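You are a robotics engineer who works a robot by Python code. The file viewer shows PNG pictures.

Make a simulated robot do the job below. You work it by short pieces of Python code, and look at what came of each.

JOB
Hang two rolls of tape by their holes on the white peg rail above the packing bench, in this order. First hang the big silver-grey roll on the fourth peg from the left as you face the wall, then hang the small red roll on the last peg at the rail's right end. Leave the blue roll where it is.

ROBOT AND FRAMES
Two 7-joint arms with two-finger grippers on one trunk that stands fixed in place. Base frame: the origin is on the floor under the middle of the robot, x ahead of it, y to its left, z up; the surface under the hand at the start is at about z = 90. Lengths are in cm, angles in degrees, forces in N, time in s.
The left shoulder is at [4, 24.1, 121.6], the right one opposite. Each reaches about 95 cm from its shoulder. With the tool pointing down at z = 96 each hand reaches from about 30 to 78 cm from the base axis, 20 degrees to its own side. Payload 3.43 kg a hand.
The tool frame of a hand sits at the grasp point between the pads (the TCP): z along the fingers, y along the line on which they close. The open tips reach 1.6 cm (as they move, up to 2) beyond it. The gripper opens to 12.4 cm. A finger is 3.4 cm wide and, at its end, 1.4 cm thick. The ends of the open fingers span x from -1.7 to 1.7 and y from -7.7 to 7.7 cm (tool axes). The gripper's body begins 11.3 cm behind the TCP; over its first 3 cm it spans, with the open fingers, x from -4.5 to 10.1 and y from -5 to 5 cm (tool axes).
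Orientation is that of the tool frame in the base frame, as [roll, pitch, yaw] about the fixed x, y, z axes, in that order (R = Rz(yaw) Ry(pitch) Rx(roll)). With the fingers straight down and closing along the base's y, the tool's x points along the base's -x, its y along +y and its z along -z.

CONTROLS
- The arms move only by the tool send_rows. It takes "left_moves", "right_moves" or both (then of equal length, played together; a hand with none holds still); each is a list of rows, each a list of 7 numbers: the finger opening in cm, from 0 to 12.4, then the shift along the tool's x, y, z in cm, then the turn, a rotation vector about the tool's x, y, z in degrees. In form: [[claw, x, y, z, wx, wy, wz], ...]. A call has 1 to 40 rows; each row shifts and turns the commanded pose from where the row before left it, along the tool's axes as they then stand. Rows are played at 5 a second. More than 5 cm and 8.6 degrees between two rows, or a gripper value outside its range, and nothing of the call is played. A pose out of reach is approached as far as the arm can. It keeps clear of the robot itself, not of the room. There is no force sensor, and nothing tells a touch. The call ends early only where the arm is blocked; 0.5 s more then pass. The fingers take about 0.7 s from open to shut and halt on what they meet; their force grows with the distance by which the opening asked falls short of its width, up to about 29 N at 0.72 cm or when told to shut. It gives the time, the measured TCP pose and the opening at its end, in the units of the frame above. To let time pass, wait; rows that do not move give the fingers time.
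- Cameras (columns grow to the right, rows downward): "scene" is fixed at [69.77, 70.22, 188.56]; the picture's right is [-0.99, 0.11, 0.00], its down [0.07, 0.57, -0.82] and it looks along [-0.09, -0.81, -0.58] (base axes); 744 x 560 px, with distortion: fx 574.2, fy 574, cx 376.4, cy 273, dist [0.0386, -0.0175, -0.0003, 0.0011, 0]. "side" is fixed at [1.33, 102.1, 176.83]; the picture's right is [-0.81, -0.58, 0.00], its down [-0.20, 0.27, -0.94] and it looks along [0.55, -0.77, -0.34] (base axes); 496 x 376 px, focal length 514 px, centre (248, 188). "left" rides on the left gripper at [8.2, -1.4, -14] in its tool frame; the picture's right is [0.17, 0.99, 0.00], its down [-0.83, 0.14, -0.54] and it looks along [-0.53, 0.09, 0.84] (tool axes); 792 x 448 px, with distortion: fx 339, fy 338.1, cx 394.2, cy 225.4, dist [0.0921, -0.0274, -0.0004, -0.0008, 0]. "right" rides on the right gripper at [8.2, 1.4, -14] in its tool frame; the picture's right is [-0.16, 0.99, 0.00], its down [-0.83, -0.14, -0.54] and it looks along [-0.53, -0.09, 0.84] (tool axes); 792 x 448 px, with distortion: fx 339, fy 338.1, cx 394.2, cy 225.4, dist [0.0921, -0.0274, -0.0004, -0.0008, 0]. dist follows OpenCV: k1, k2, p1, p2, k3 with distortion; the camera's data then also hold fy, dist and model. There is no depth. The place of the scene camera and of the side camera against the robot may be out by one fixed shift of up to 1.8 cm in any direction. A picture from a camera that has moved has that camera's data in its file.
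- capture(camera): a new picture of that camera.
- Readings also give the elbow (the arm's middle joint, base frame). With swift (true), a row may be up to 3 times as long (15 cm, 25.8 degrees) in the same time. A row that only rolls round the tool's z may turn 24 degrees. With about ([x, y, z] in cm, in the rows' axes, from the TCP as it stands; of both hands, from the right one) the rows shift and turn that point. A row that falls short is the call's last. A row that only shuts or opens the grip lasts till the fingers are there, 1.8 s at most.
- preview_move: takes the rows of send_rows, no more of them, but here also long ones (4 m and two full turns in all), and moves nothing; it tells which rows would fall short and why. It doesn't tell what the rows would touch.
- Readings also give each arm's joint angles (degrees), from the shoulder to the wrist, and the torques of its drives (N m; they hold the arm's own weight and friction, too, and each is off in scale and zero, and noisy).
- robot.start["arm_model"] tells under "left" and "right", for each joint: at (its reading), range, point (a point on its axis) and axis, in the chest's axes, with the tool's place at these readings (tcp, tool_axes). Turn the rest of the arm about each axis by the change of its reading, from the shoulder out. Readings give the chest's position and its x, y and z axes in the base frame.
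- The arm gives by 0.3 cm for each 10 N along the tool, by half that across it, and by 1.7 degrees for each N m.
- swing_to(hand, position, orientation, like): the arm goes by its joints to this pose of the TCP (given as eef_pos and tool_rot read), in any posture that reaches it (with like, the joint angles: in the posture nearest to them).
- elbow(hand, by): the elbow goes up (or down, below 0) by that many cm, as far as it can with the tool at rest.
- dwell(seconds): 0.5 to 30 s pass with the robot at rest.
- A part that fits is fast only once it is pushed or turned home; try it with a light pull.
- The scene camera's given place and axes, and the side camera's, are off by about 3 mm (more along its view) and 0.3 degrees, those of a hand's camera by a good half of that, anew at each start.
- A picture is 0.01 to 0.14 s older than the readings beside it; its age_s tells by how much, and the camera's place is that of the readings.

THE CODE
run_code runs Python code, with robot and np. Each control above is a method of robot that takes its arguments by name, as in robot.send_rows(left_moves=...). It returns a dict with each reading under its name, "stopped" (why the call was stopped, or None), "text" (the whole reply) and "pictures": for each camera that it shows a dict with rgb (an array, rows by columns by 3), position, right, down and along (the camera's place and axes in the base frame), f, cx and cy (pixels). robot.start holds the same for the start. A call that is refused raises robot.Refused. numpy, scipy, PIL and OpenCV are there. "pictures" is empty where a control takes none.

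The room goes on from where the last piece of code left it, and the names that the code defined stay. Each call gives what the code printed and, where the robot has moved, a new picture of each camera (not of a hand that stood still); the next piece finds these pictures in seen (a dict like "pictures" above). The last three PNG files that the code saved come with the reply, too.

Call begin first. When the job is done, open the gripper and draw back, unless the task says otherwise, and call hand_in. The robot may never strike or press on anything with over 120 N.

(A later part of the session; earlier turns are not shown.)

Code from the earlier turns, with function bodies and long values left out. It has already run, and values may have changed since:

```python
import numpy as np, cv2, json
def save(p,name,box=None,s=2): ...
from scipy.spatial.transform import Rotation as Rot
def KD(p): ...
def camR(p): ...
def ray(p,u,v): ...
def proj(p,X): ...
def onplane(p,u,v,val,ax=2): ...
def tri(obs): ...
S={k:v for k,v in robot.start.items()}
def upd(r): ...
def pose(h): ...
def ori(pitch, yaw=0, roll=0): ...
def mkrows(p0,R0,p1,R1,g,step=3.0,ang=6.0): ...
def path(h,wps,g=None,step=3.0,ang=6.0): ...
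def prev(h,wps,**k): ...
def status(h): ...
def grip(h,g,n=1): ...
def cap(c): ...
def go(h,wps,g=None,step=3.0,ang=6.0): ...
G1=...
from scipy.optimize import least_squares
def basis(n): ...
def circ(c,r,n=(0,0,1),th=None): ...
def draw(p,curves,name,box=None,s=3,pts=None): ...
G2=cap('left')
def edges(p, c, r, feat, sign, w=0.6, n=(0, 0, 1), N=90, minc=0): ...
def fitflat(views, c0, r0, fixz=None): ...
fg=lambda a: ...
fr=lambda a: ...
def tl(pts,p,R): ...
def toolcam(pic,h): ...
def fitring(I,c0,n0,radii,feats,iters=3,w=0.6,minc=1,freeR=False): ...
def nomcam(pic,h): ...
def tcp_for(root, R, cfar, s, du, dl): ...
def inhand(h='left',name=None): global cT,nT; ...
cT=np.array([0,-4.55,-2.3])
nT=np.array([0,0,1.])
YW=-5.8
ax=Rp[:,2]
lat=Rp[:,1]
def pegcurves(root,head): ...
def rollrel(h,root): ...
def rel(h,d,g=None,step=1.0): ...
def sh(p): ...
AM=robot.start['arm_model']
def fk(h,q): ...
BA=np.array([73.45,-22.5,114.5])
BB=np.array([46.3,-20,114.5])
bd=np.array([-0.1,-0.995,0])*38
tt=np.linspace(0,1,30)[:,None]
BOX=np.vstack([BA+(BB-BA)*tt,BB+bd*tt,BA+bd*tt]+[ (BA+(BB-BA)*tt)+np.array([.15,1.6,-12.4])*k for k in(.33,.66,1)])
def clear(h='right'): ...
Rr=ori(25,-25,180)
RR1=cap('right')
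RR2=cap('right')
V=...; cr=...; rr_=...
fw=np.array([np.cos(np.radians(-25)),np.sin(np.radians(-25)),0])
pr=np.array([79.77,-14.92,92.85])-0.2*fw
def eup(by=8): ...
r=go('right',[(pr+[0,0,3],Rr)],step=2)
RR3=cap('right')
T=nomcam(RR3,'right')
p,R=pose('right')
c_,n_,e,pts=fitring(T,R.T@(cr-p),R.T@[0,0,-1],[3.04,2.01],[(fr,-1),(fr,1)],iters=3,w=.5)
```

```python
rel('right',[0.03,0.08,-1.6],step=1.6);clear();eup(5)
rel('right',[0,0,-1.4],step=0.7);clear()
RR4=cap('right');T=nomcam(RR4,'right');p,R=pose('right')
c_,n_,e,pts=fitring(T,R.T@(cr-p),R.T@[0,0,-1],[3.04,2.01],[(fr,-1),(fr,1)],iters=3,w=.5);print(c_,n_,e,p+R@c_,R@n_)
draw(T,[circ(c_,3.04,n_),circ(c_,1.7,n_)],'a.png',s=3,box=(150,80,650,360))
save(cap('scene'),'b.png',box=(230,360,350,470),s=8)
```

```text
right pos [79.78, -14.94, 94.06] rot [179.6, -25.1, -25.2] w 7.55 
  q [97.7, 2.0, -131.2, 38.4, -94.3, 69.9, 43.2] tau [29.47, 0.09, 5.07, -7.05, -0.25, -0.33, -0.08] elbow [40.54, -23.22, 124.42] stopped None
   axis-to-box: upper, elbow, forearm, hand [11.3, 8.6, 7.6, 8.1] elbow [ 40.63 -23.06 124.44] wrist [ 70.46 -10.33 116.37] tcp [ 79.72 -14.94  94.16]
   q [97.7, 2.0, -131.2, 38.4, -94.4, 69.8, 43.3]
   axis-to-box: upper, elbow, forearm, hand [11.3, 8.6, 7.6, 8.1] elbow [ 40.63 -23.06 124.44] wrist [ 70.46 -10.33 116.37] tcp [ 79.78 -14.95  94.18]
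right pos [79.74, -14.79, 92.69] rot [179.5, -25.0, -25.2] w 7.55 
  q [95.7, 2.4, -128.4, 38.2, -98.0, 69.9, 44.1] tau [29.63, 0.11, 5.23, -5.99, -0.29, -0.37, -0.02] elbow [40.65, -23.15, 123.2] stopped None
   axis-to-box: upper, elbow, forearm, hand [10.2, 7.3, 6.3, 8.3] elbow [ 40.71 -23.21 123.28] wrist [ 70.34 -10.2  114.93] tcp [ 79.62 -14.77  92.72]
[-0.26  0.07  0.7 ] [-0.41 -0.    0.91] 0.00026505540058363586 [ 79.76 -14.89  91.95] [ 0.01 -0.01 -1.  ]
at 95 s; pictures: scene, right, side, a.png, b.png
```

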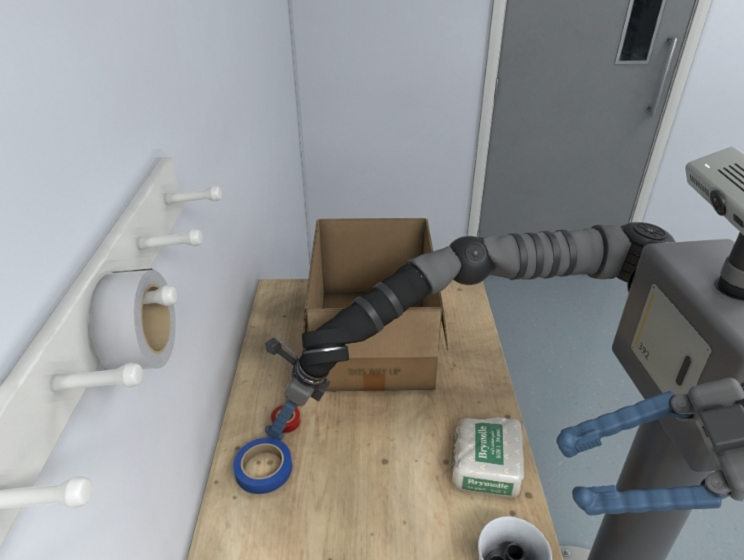

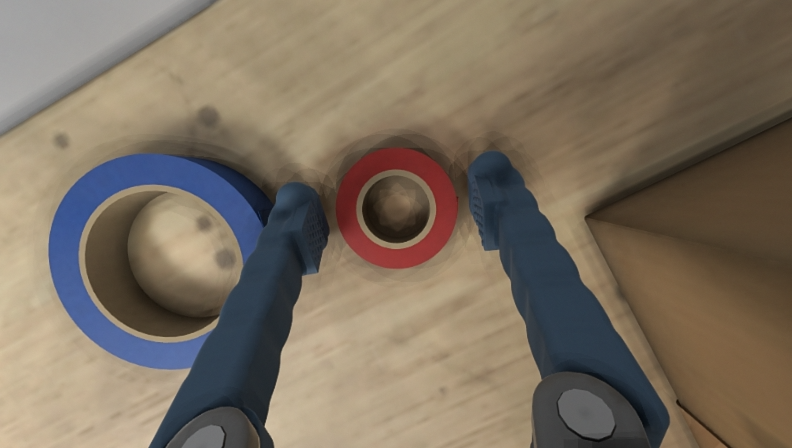

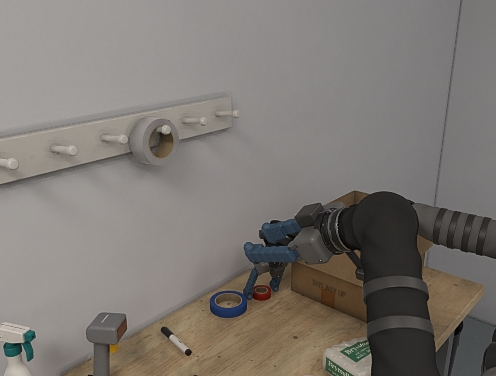

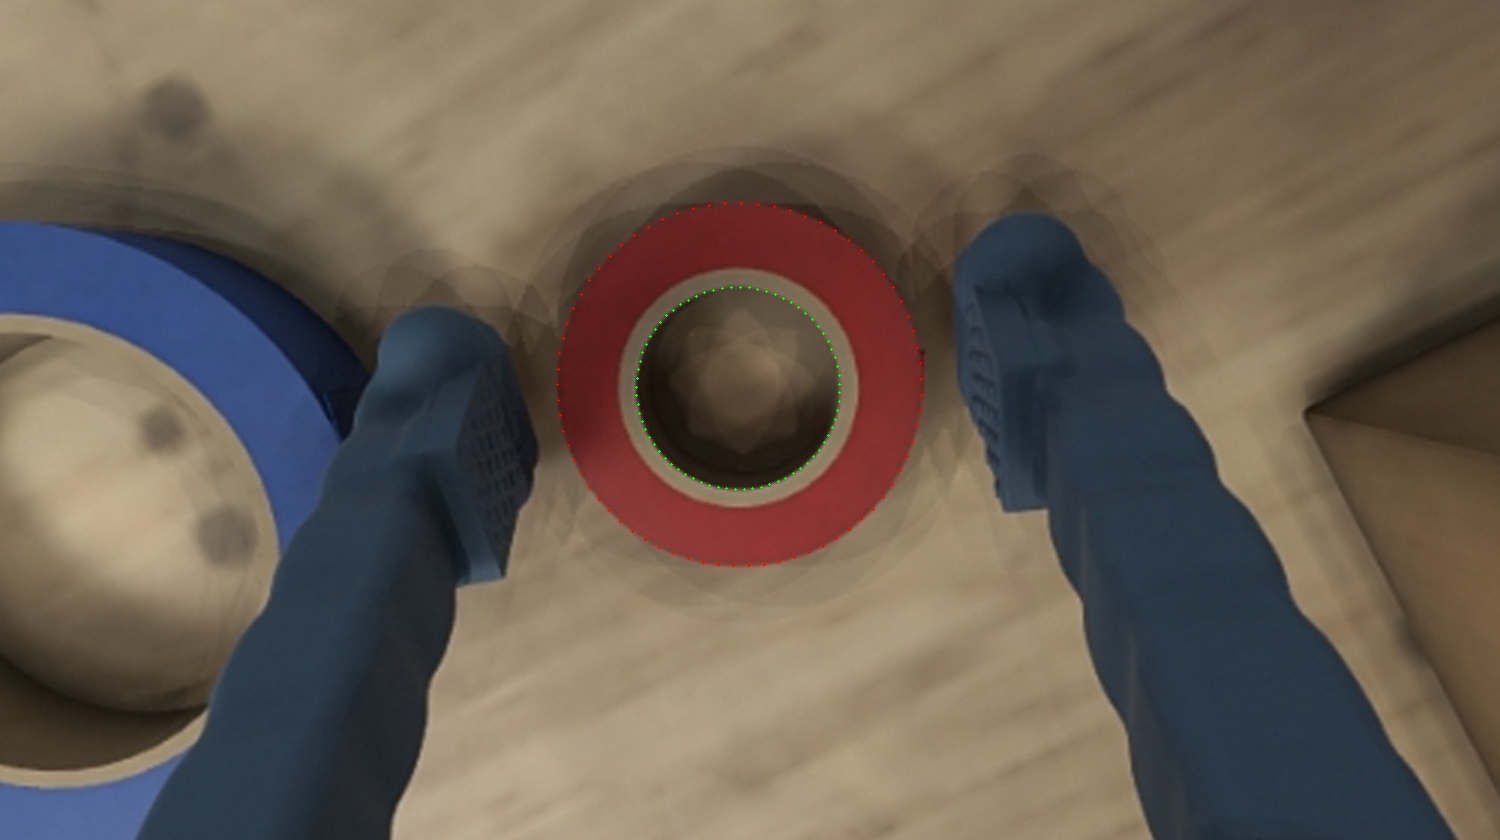

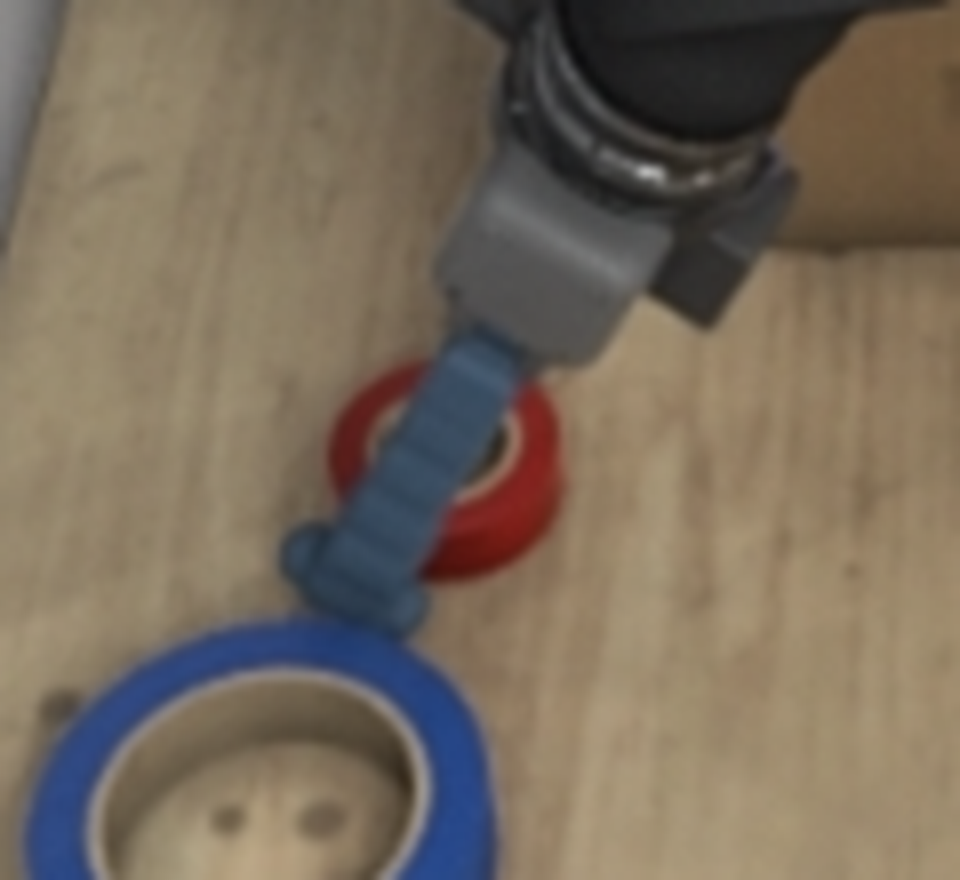

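```python
rel('right',[0,0,-0.2]);clear()
grip('right',6.6,1);grip('right',0,3)
RAD=[3.04,2.01];W=1.9
def inred(name=None):
    global cT,nT
    pic=cap('right');T=nomcam(pic,'right')
    cT,nT,e,pts=fitring(T,cT,nT,RAD,[(fr,-1),(fr,1)],iters=3,w=.45,minc=.5);print('   in hand',cT,nT,round(e,4),'w',S['right_width'])
    if name: draw(T,[circ(cT,3.04,nT),circ(cT,1.7,nT),circ(cT+W*nT,1.7,nT)],name,s=3,box=(150,80,650,360))
    return pic
cT,nT=c_,n_
inred('a.png')
rel('right',[0,0,2],step=0.7);clear();inred()
upd(robot.dwell(seconds=1));inred('b.png')
```

```text
right pos [79.49, -14.77, 92.51] rot [179.5, -25.0, -25.2] w 7.55 
  q [95.5, 2.4, -128.5, 38.1, -98.0, 69.7, 44.1] tau [29.42, 0.06, 4.85, -6.5, -0.43, -0.4, -0.08] elbow [40.85, -23.11, 123.03] stopped None
   axis-to-box: upper, elbow, forearm, hand [10.1, 7.1, 6.2, 8.3] elbow [ 40.71 -23.22 123.14] wrist [ 70.34 -10.26 114.7 ] tcp [ 79.63 -14.86  92.5 ]
right pos [79.49, -14.76, 92.51] rot [179.5, -25.0, -25.2] w 6.59 
  q [95.5, 2.4, -128.5, 38.0, -98.0, 69.7, 44.1] tau [30.34, -0.13, 5.12, -6.77, -0.3, -0.35, -0.11] elbow [40.85, -23.11, 123.03] stopped None
right pos [79.49, -14.76, 92.5] rot [179.5, -25.0, -25.2] w 6.19 
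  q [95.5, 2.3, -128.5, 38.0, -98.0, 69.7, 44.1] tau [29.8, -0.34, 5.63, -6.23, -0.32, -0.35, -0.12] elbow [40.85, -23.11, 123.03] stopped None
   in hand [-0.16  0.06  0.5 ] [-0.41 -0.01  0.91] 0.001 w 6.19
right pos [79.64, -14.75, 94.4] rot [179.5, -25.0, -25.2] w 6.19 
  q [97.4, 2.8, -128.3, 39.2, -97.8, 71.2, 43.5] tau [31.1, 0.65, 5.41, -6.69, -0.33, -0.3, -0.21] elbow [40.6, -23.51, 124.76] stopped None
   axis-to-box: upper, elbow, forearm, hand [11.2, 8.6, 7.5, 8.2] elbow [ 40.65 -23.47 124.37] wrist [ 70.34 -10.23 116.6 ] tcp [ 79.61 -14.82  94.39]
   in hand [-0.17  0.06  0.52] [-0.42 -0.01  0.91] 0.0005 w 6.19
   in hand [-0.17  0.06  0.51] [-0.41 -0.01  0.91] 0.0004 w 6.19
at 99 s; pictures: scene, right, side, a.png, b.png
```

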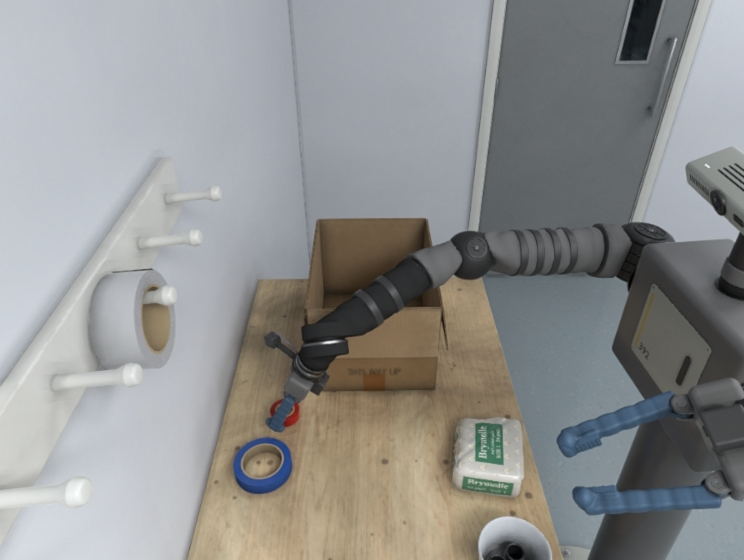

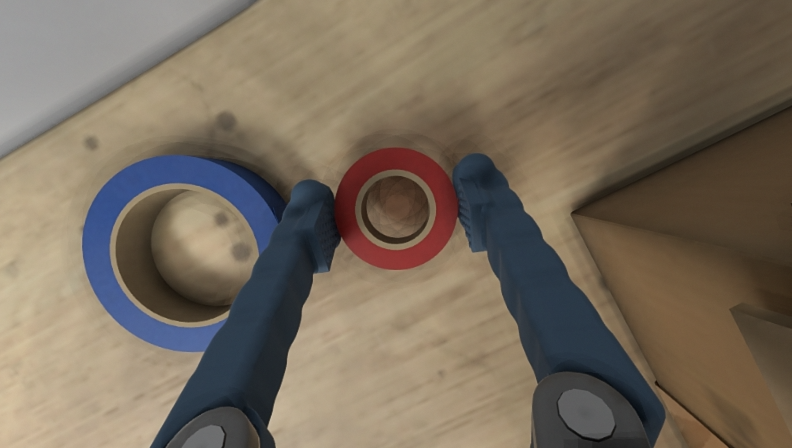

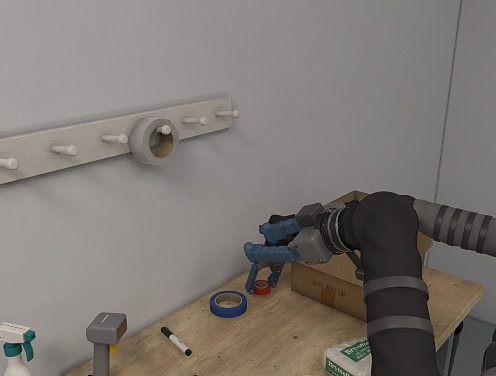

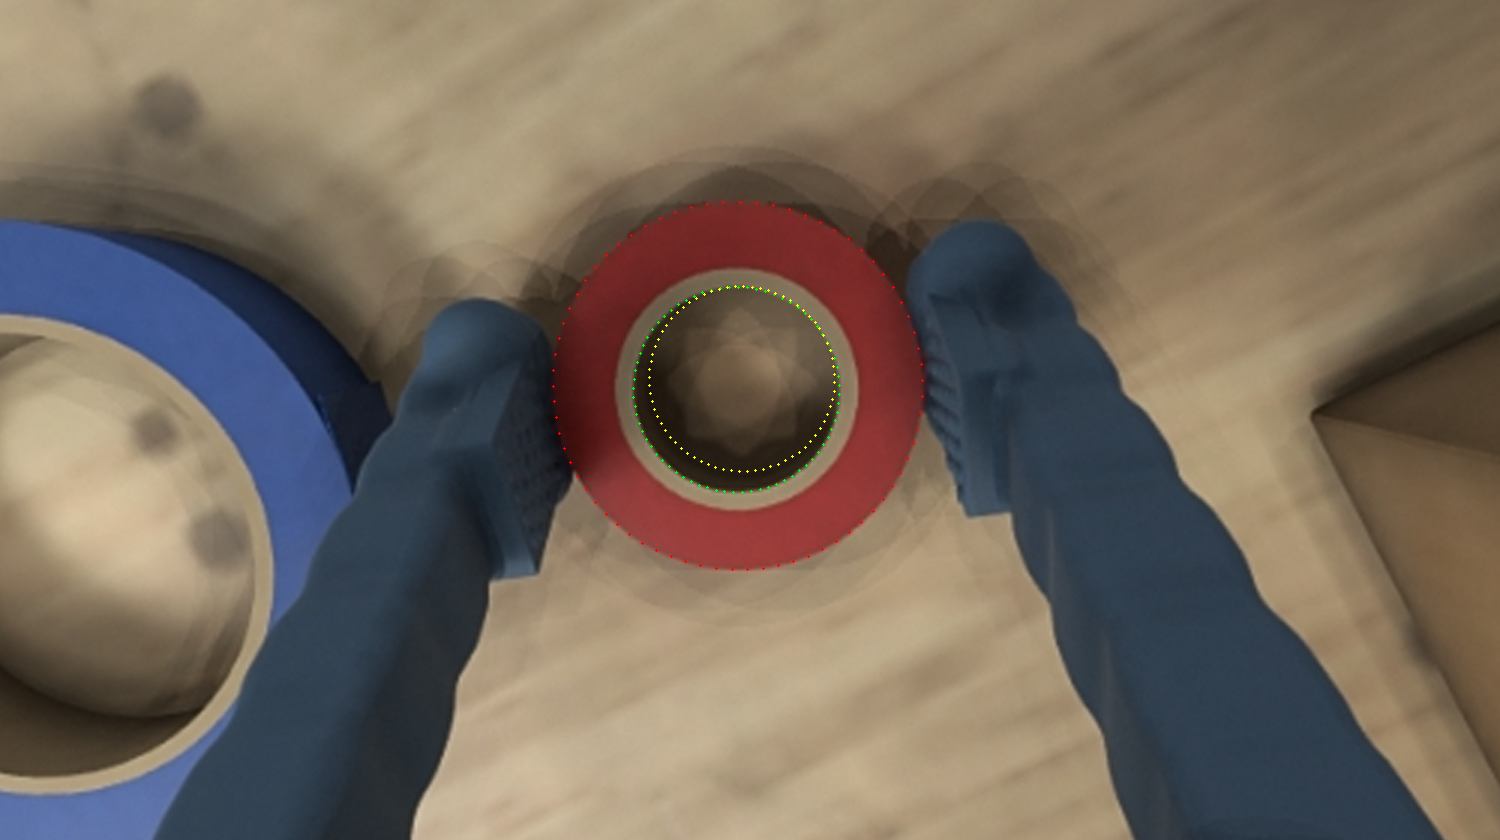

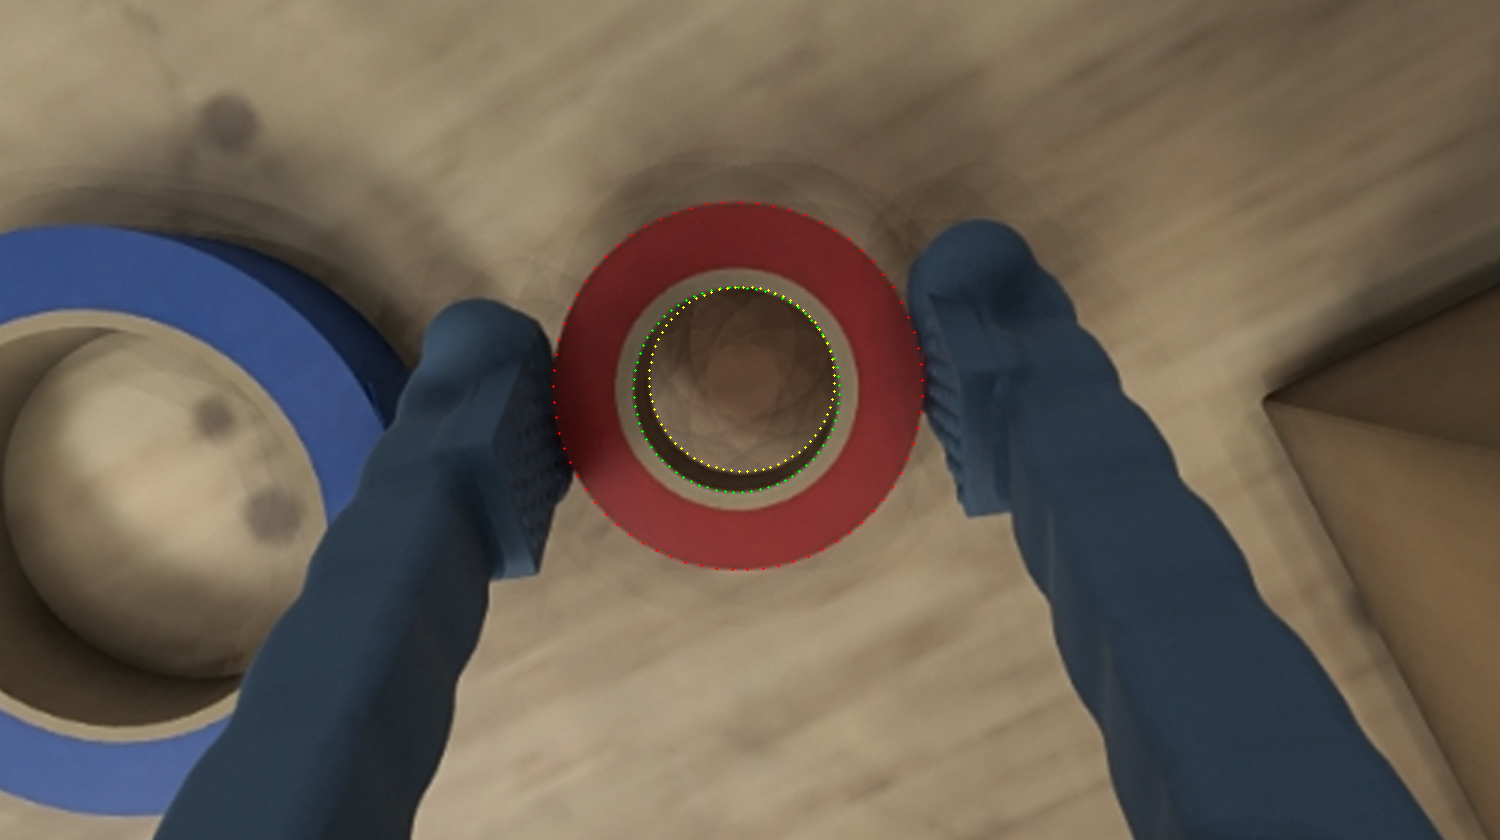

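```python
for wp in [([79.5,-14.7,99],Rr),([78.5,-14,104],Rr),([76,-12,113],Rr)]:
    r=go('right',[wp],step=1.2);clear()
    if S['right_width']<5.5: print('LOST');break
    inred()
else:
    head6=np.array([85.15,-9.7,147.95]);root6=head6+7.4*ax
    Rk=ori(107.3,YW,180);print(Rk@nT,ax)
    cfar=cT+W*nT
    pre=tcp_for(root6,Rk,cfar,13,0,0);ins=tcp_for(root6,Rk,cfar,1.5,0,0);print(pre,ins)
    wpsr=[([74,-10,124],ori(50,-18,180)),([74,-9,138],ori(85,-10,180)),(pre,Rk)]
    prev('right',wpsr+[(ins,Rk)])
```

```text
right pos [79.64, -14.87, 98.92] rot [-179.9, -25.3, -24.9] w 6.19 
  q [102.2, 4.5, -127.7, 42.9, -97.4, 73.5, 42.4] tau [30.69, 1.62, 5.2, -6.52, -0.41, -0.45, -0.05] elbow [40.37, -24.3, 127.47] stopped None
   axis-to-box: upper, elbow, forearm, hand [14.1, 12.2, 10.7, 8.0] elbow [ 40.28 -24.54 127.45] wrist [ 69.97 -10.55 121.14] tcp [ 79.5  -14.89  98.99]
   in hand [-0.18  0.06  0.53] [-0.42 -0.01  0.91] 0.0013 w 6.19
right pos [78.45, -14.01, 103.95] rot [-180.0, -24.9, -24.9] w 6.19 
  q [107.5, 4.9, -127.2, 45.9, -96.7, 78.2, 40.9] tau [29.42, 0.9, 6.3, -7.32, -0.27, -0.36, -0.14] elbow [39.59, -24.71, 130.89] stopped None
   axis-to-box: upper, elbow, forearm, hand [17.4, 16.2, 15.1, 8.6] elbow [ 39.57 -24.78 130.8 ] wrist [ 69.07  -9.7  126.33] tcp [ 78.42 -14.   104.1 ]
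   in hand [-0.18  0.06  0.52] [-0.41 -0.02  0.91] 0.0002 w 6.19
right pos [75.94, -11.95, 113.3] rot [-179.9, -24.9, -25.0] w 6.19 
  q [116.5, 4.3, -126.3, 49.1, -95.4, 86.3, 38.3] tau [28.7, 1.56, 5.92, -7.05, -0.26, -0.35, -0.19] elbow [37.56, -24.1, 136.19] stopped None
   axis-to-box: upper, elbow, forearm, hand [23.2, 22.6, 22.7, 10.7] elbow [ 37.68 -24.36 136.29] wrist [ 66.58  -7.6  135.42] tcp [ 75.97 -11.9  113.2 ]
   in hand [-0.18  0.06  0.52] [-0.41 -0.01  0.91] 0.0002 w 6.19
[ 0.99 -0.09 -0.12] [ 0.99 -0.1  -0.13]
[ 77.21  -8.86 148.92] [ 88.55 -10.01 147.42]
right hand would fall short: row 3, 4 (row 3: joint 3, 5 at its end (1 is at the shoulder); short by 1.6 cm and 4.0 degrees; another posture of the arm reaches the last pose)
at 104 s; pictures: scene, right, side
```

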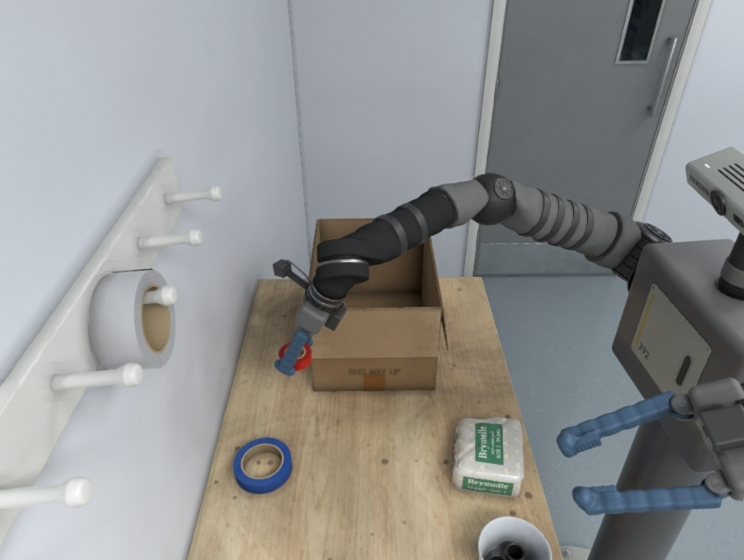

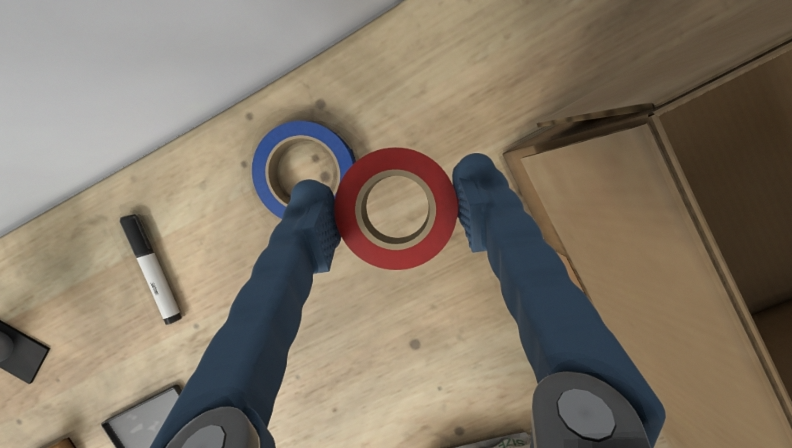

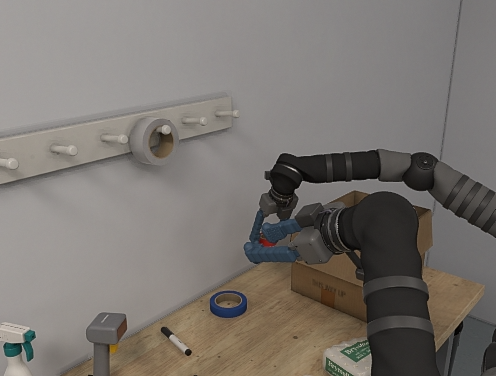

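```python
def fkT(h,q):
    m=AM[h];T=np.eye(4)
    for a0,qi,pt,axx in zip(m['at'],q,m['point'],m['axis']):
        pt=np.array(pt);axx=np.array(axx)/np.linalg.norm(axx)
        Rj=Rot.from_rotvec(axx*np.radians(qi-a0)).as_matrix();Tj=np.eye(4);Tj[:3,:3]=Rj;Tj[:3,3]=pt-Rj@pt;T=T@Tj
    return T[:3,:3]@np.array(m['tcp'])+T[:3,3]+[0,0,121.56],T[:3,:3]@np.array(m['tool_axes']).T
def ik(h,p,R,q0,j3):
    def f(q):
        pp,RR=fkT(h,q)
        return np.r_[pp-p,np.degrees(Rot.from_matrix(RR.T@R).as_rotvec())*.3,(q[2]-j3)*.3]
    s=least_squares(f,q0,max_nfev=60);return s.x,np.linalg.norm(s.fun)
qn=np.array(S['right_joint angles'])
def Rphi(phi): return Rot.from_rotvec(ax*np.radians(phi)).as_matrix()@Rk
for phi in (-60,-30,0,30,60):
    for j3 in (-130,-95,-60):
        out=[]
        q=np.array([125,20,j3,70,-140,50,40.])
        for s_ in (13,1.5):
            q,e=ik('right',tcp_for(root6,Rphi(phi),cfar,s_,0,0),Rphi(phi),q,j3);out.append(str(np.round(q).astype(int))+(' X' if e>.1 else ''))
        print(phi,j3,*out,fk('right',q)[3])
```

```text
-60 -130 [ 141   23 -130   83 -162   32   44] [ 126   12 -130   50 -151   13   40] [ 34.4  -29.46 141.53]
-60 -95 [ 120   31  -95   83 -159   46    4] [ 113   17  -95   50 -143   24   -7] [ 37.07 -32.11 135.48]
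-60 -60 [  98   26  -60   83 -167   59  -26] [  99   14  -60   50 -153   36  -36] [ 39.4  -30.64 129.  ]
-30 -130 [ 139   19 -130   86 -178   53   76] [ 125   10 -130   54 -178   34   83] [ 35.19 -28.03 140.62]
-30 -95 [ 117   28  -95   86 -184   60   43] [ 110   16  -95   54 -181   37   50] [ 37.96 -31.   133.85]
-30 -60 [  94   23  -60   86 -191   65   13] [  95   12  -60   54 -187   39   19] [ 40.04 -29.35 126.53]
0 -130 [ 137   12 -130   83 -178   71   97] [ 122    3 -130   49 -174   50  101] [ 36.12 -23.97 139.44]
0 -95 [ 115   21  -95   83 -195   79   67] [ 109    9  -95   49 -192   53   78] [ 38.77 -26.78 133.2 ]
0 -60 [  93   16  -60   83 -211   79   41] [  95    6  -60   49 -209   51   57] [ 40.43 -25.21 126.31]
30 -130 [ 137    4 -130   74 -168   82  115] [ 119   -6 -130   35 -161   58  113] [ 36.64 -17.96 137.3 ]
30 -95 [ 116   13  -95   74 -197   95   87] [ 109   -2  -95   35 -190   63   98] [ 38.53 -19.76 133.4 ]
30 -60 [  95    8  -60   74 -222   94   63] [  99   -4  -60   35 -216   62   84] [ 39.6  -18.75 128.96]
60 -130 [ 136   -3 -130   62 -152   86  131] [ 114  -16 -130   10 -141   58  119] X [ 36.34 -11.52 133.65]
60 -95 [ 119    5  -95   62 -190  103  107] [ 111  -15  -95   10 -175   60  115] X [ 36.34 -11.52 133.65]
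60 -60 [ 100    0  -60   62 -223  106   85] [ 108  -16  -60   10 -209   61  111] X [ 36.34 -11.52 133.65]
at 104 s; pictures: none, as the robot has not moved
```

```python
for phi in (-50,-60,-70):
    R_=Rphi(phi)
    pre=tcp_for(root6,R_,cfar,12,0,0);ins=tcp_for(root6,R_,cfar,1.5,0,0)
    p,R=pose('right')
    Rm=R@Rot.from_rotvec(Rot.from_matrix(R.T@R_).as_rotvec()*.5).as_matrix()
    print(phi,pre,R_[:,2],end=': ')
    prev('right',[([75,-11,131],Rm),(pre,R_),(ins,R_),(ins-[0,0,1],R_),(pre-[0,0,1],R_)])
    q=np.array([125,20,-110,70,-140,50,40.])
    for s_ in (12,8,1.5):
        q,e=ik('right',tcp_for(root6,R_,cfar,s_,0,0),R_,q,-110);print('    ',s_,np.round(q),round(e,2))
# other wrist branch
q=np.array([115,20,-95,70,-30,-60,-80.])
for s_ in (25,12,8,1.5):
    q,e=ik('right',tcp_for(root6,Rk,cfar,s_,0,0),Rk,q,-95);print('flip',s_,np.round(q),round(e,2))
```

```text
-50 [ 78.19  -9.03 148.8 ] [0.96 0.23 0.15]: right hand would fall short: row 2, 3, 5 (row 2: joint 5 at its end (1 is at the shoulder); short by 2.3 cm and 7.0 degrees; another posture of the arm reaches the last pose)
     12 [ 128.   27. -110.   83. -168.   43.   34.] 0.0
     8 [ 124.   24. -110.   73. -167.   37.   35.] 0.0
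     1.5 [ 118.   16. -110.   53. -161.   23.   34.] 0.0
-60 [ 78.19  -9.04 148.8 ] [0.96 0.27 0.09]: every row is in reach
     12 [ 129.   28. -110.   81. -158.   38.   19.] 0.0
     8 [ 125.   24. -110.   71. -155.   32.   18.] 0.0
     1.5 [ 119.   16. -110.   50. -142.   19.    9.] 0.0
-70 [ 78.19  -9.05 148.81] [0.95 0.3  0.02]: every row is in reach
     12 [ 130.   28. -110.   79. -145.   35.    0.] 0.0
     8 [ 126.   24. -110.   69. -140.   29.   -3.] 0.0
     1.5 [ 120.   15. -110.   47. -117.   18.  -24.] 0.0
flip 25 [ 124.   26.  -95.  105.   46. -101.  -59.] 0.0
flip 12 [115.  20. -95.  81.  28. -77. -68.] 0.0
flip 8 [112.  17. -95.  71.  24. -69. -71.] 0.0
flip 1.5 [109.   9. -95.  49.  16. -54. -74.] 0.0
at 104 s; pictures: scene, side
```

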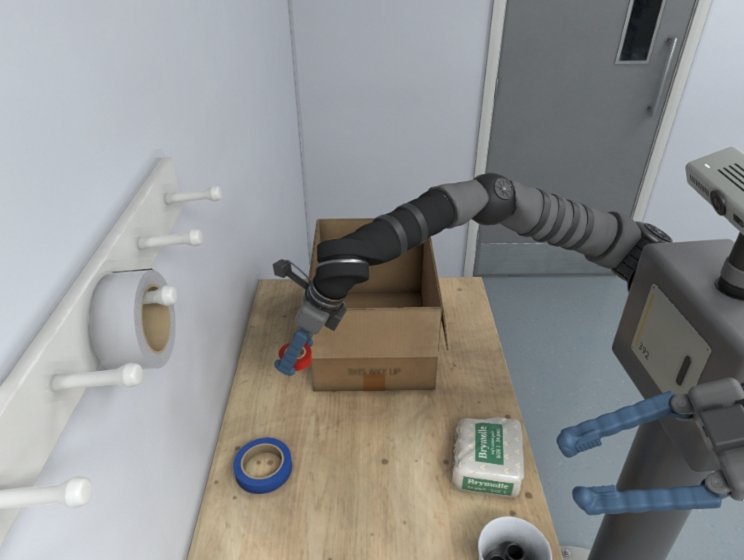

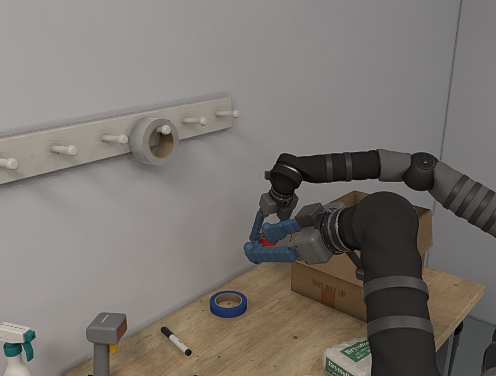

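```python
Rq=Rphi(-62)
pre=tcp_for(root6,Rq,cfar,12,0,0)
p,R=pose('right')
Rm=R@Rot.from_rotvec(Rot.from_matrix(R.T@Rq).as_rotvec()*.5).as_matrix()
for wp in [([75,-11,131],Rm),(pre,Rq)]:
    r=go('right',[wp],step=1.5,ang=4);clear()
    if S['right_width']<5.5: print('LOST');break
    K1=inred('a.png')
rollrel('right',root6)
draw(K1,pegcurves(root6,head6),'b.png',s=3,box=(150,80,650,360))
save(cap('scene'),'c.png',box=(120,120,360,300),s=5)
```

```text
right pos [75.0, -11.04, 130.82] rot [135.0, -52.5, 39.2] w 6.19 
  q [136.8, 12.7, -128.5, 84.1, -127.7, 69.2, 42.8] tau [23.9, 2.57, 6.35, -8.43, -0.77, -0.41, -0.03] elbow [30.18, -29.59, 146.5] stopped None
   axis-to-box: upper, elbow, forearm, hand [33.7, 32.8, 29.9, 20.1] elbow [ 30.24 -29.79 146.67] wrist [ 53.34  -6.2  141.46] tcp [ 74.93 -10.94 130.91]
   in hand [-0.17  0.06  0.51] [-0.4  -0.01  0.92] 0.0006 w 6.19
right pos [78.15, -8.94, 148.85] rot [84.8, -28.2, 108.7] w 6.19 
  q [135.5, 25.3, -121.1, 80.8, -156.7, 32.6, 28.1] tau [22.53, -0.78, 9.87, -7.15, -0.5, 0.06, -0.05] elbow [29.29, -37.41, 144.78] stopped None
   axis-to-box: upper, elbow, forearm, hand [32.9, 33.1, 32.5, 32.9] elbow [ 29.16 -37.36 144.87] wrist [ 54.7  -15.91 147.02] tcp [ 78.15  -9.08 148.91]
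   in hand [-0.18  0.06  0.53] [-0.41 -0.02  0.91] 0.0003 w 6.19
far face (s,du,dl) (np.float64(12.05), np.float64(-0.04), np.float64(-0.12)) near face (np.float64(13.95), np.float64(-0.06), np.float64(-0.08))
at 111 s; pictures: scene, right, side, a.png, b.png, c.png
```

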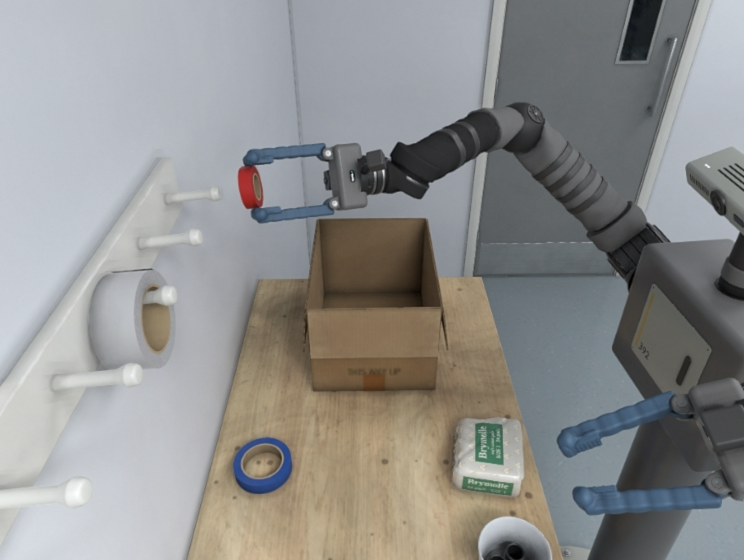

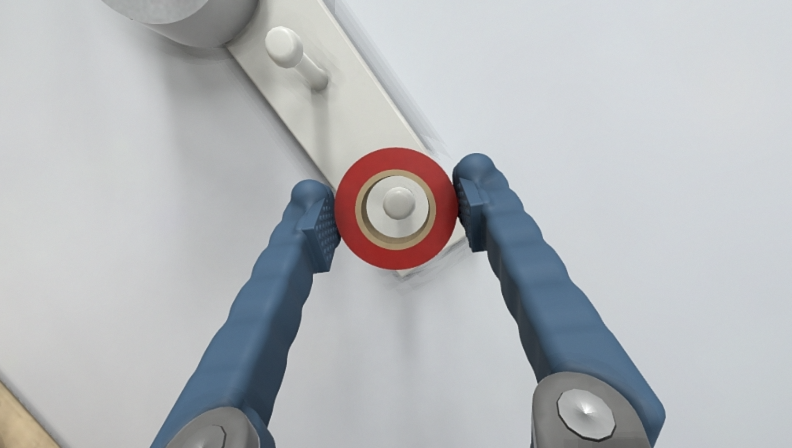

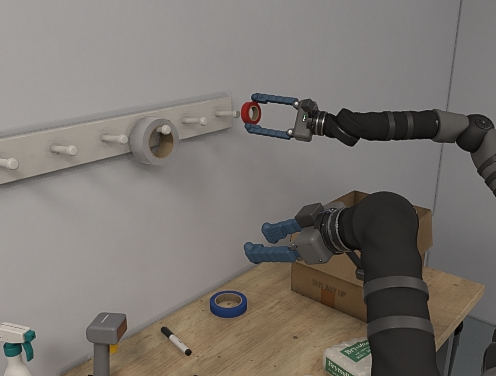

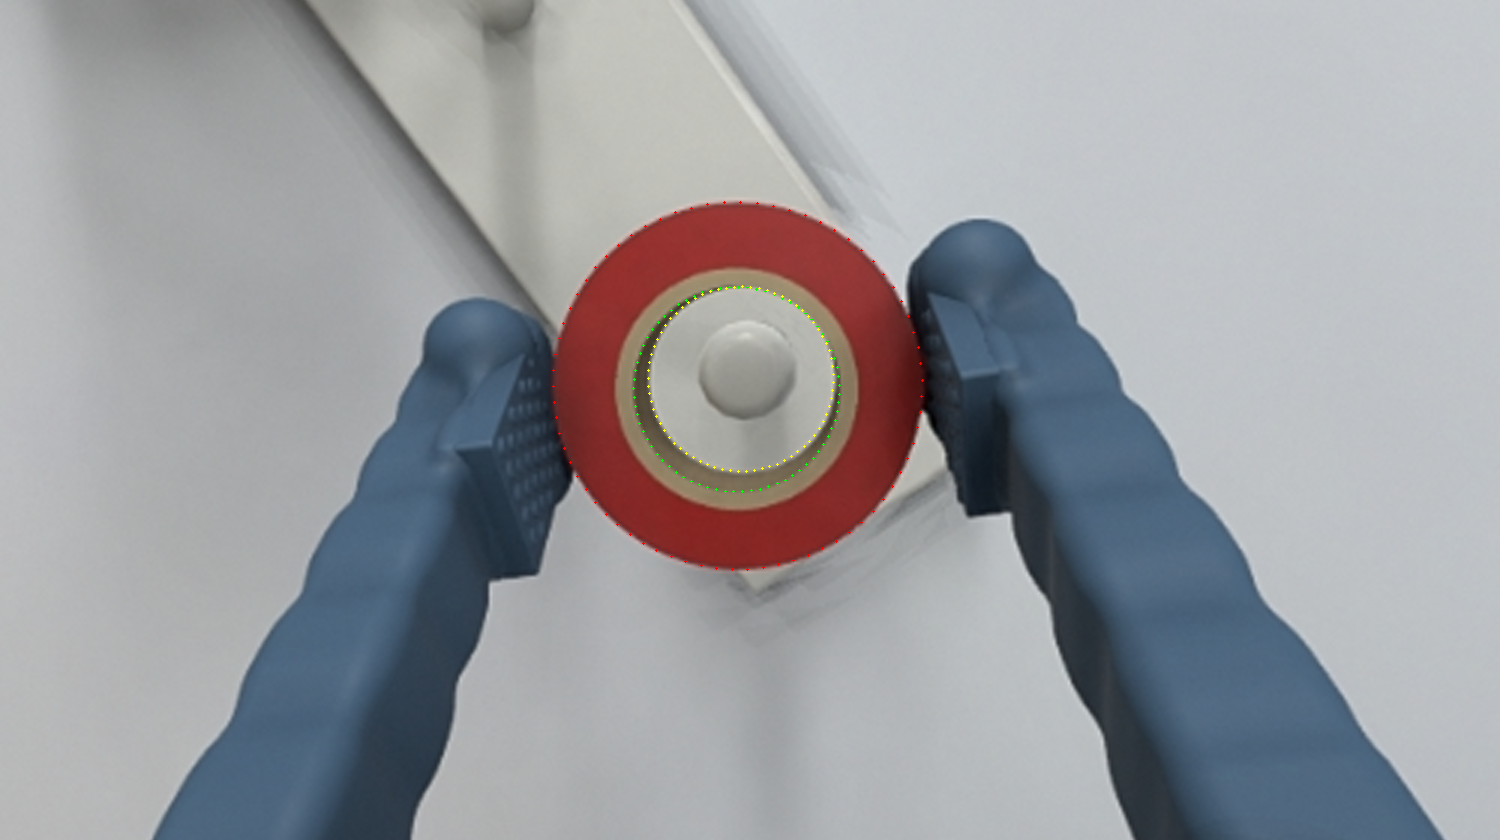

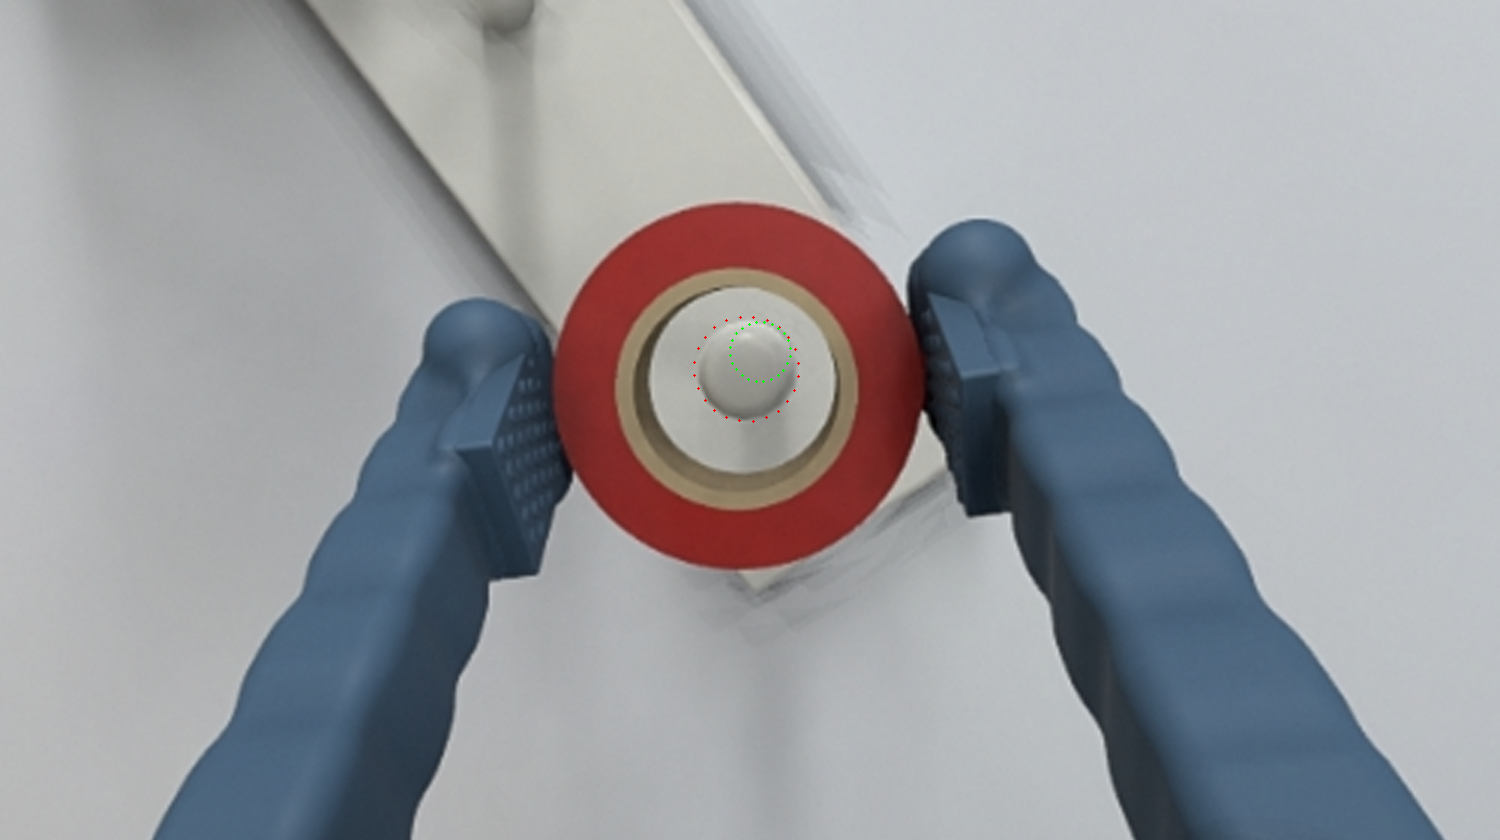

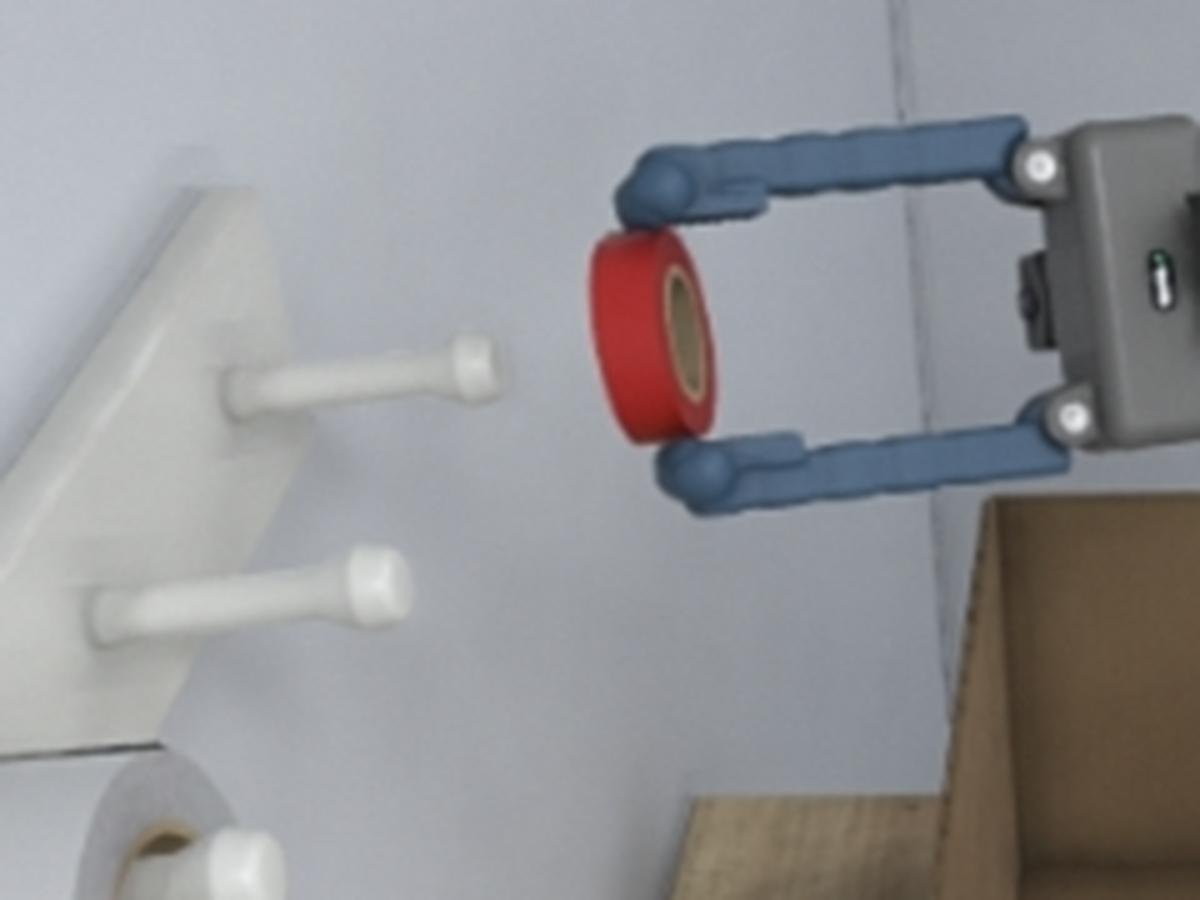

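```python
rel('right',ax*3.3-0.05*lat,step=0.7)
K2=inred();rollrel('right',root6)
draw(K2,pegcurves(root6,head6),'b.png',s=6,box=(300,130,500,290))
save(cap('scene'),'c.png',box=(120,120,360,300),s=5)
```

```text
right pos [81.33, -9.31, 148.53] rot [85.0, -28.3, 108.6] w 6.19 
  q [131.8, 22.8, -120.4, 73.1, -154.9, 28.1, 26.9] tau [24.37, -0.61, 9.69, -7.4, -0.43, -0.09, -0.04] elbow [31.02, -35.85, 143.56] stopped None
   in hand [-0.18  0.06  0.52] [-0.4  -0.02  0.92] 0.0008 w 6.19
far face (s,du,dl) (np.float64(8.84), np.float64(-0.13), np.float64(-0.09)) near face (np.float64(10.74), np.float64(-0.16), np.float64(-0.03))
at 112 s; pictures: scene, right, side, b.png, c.png
```

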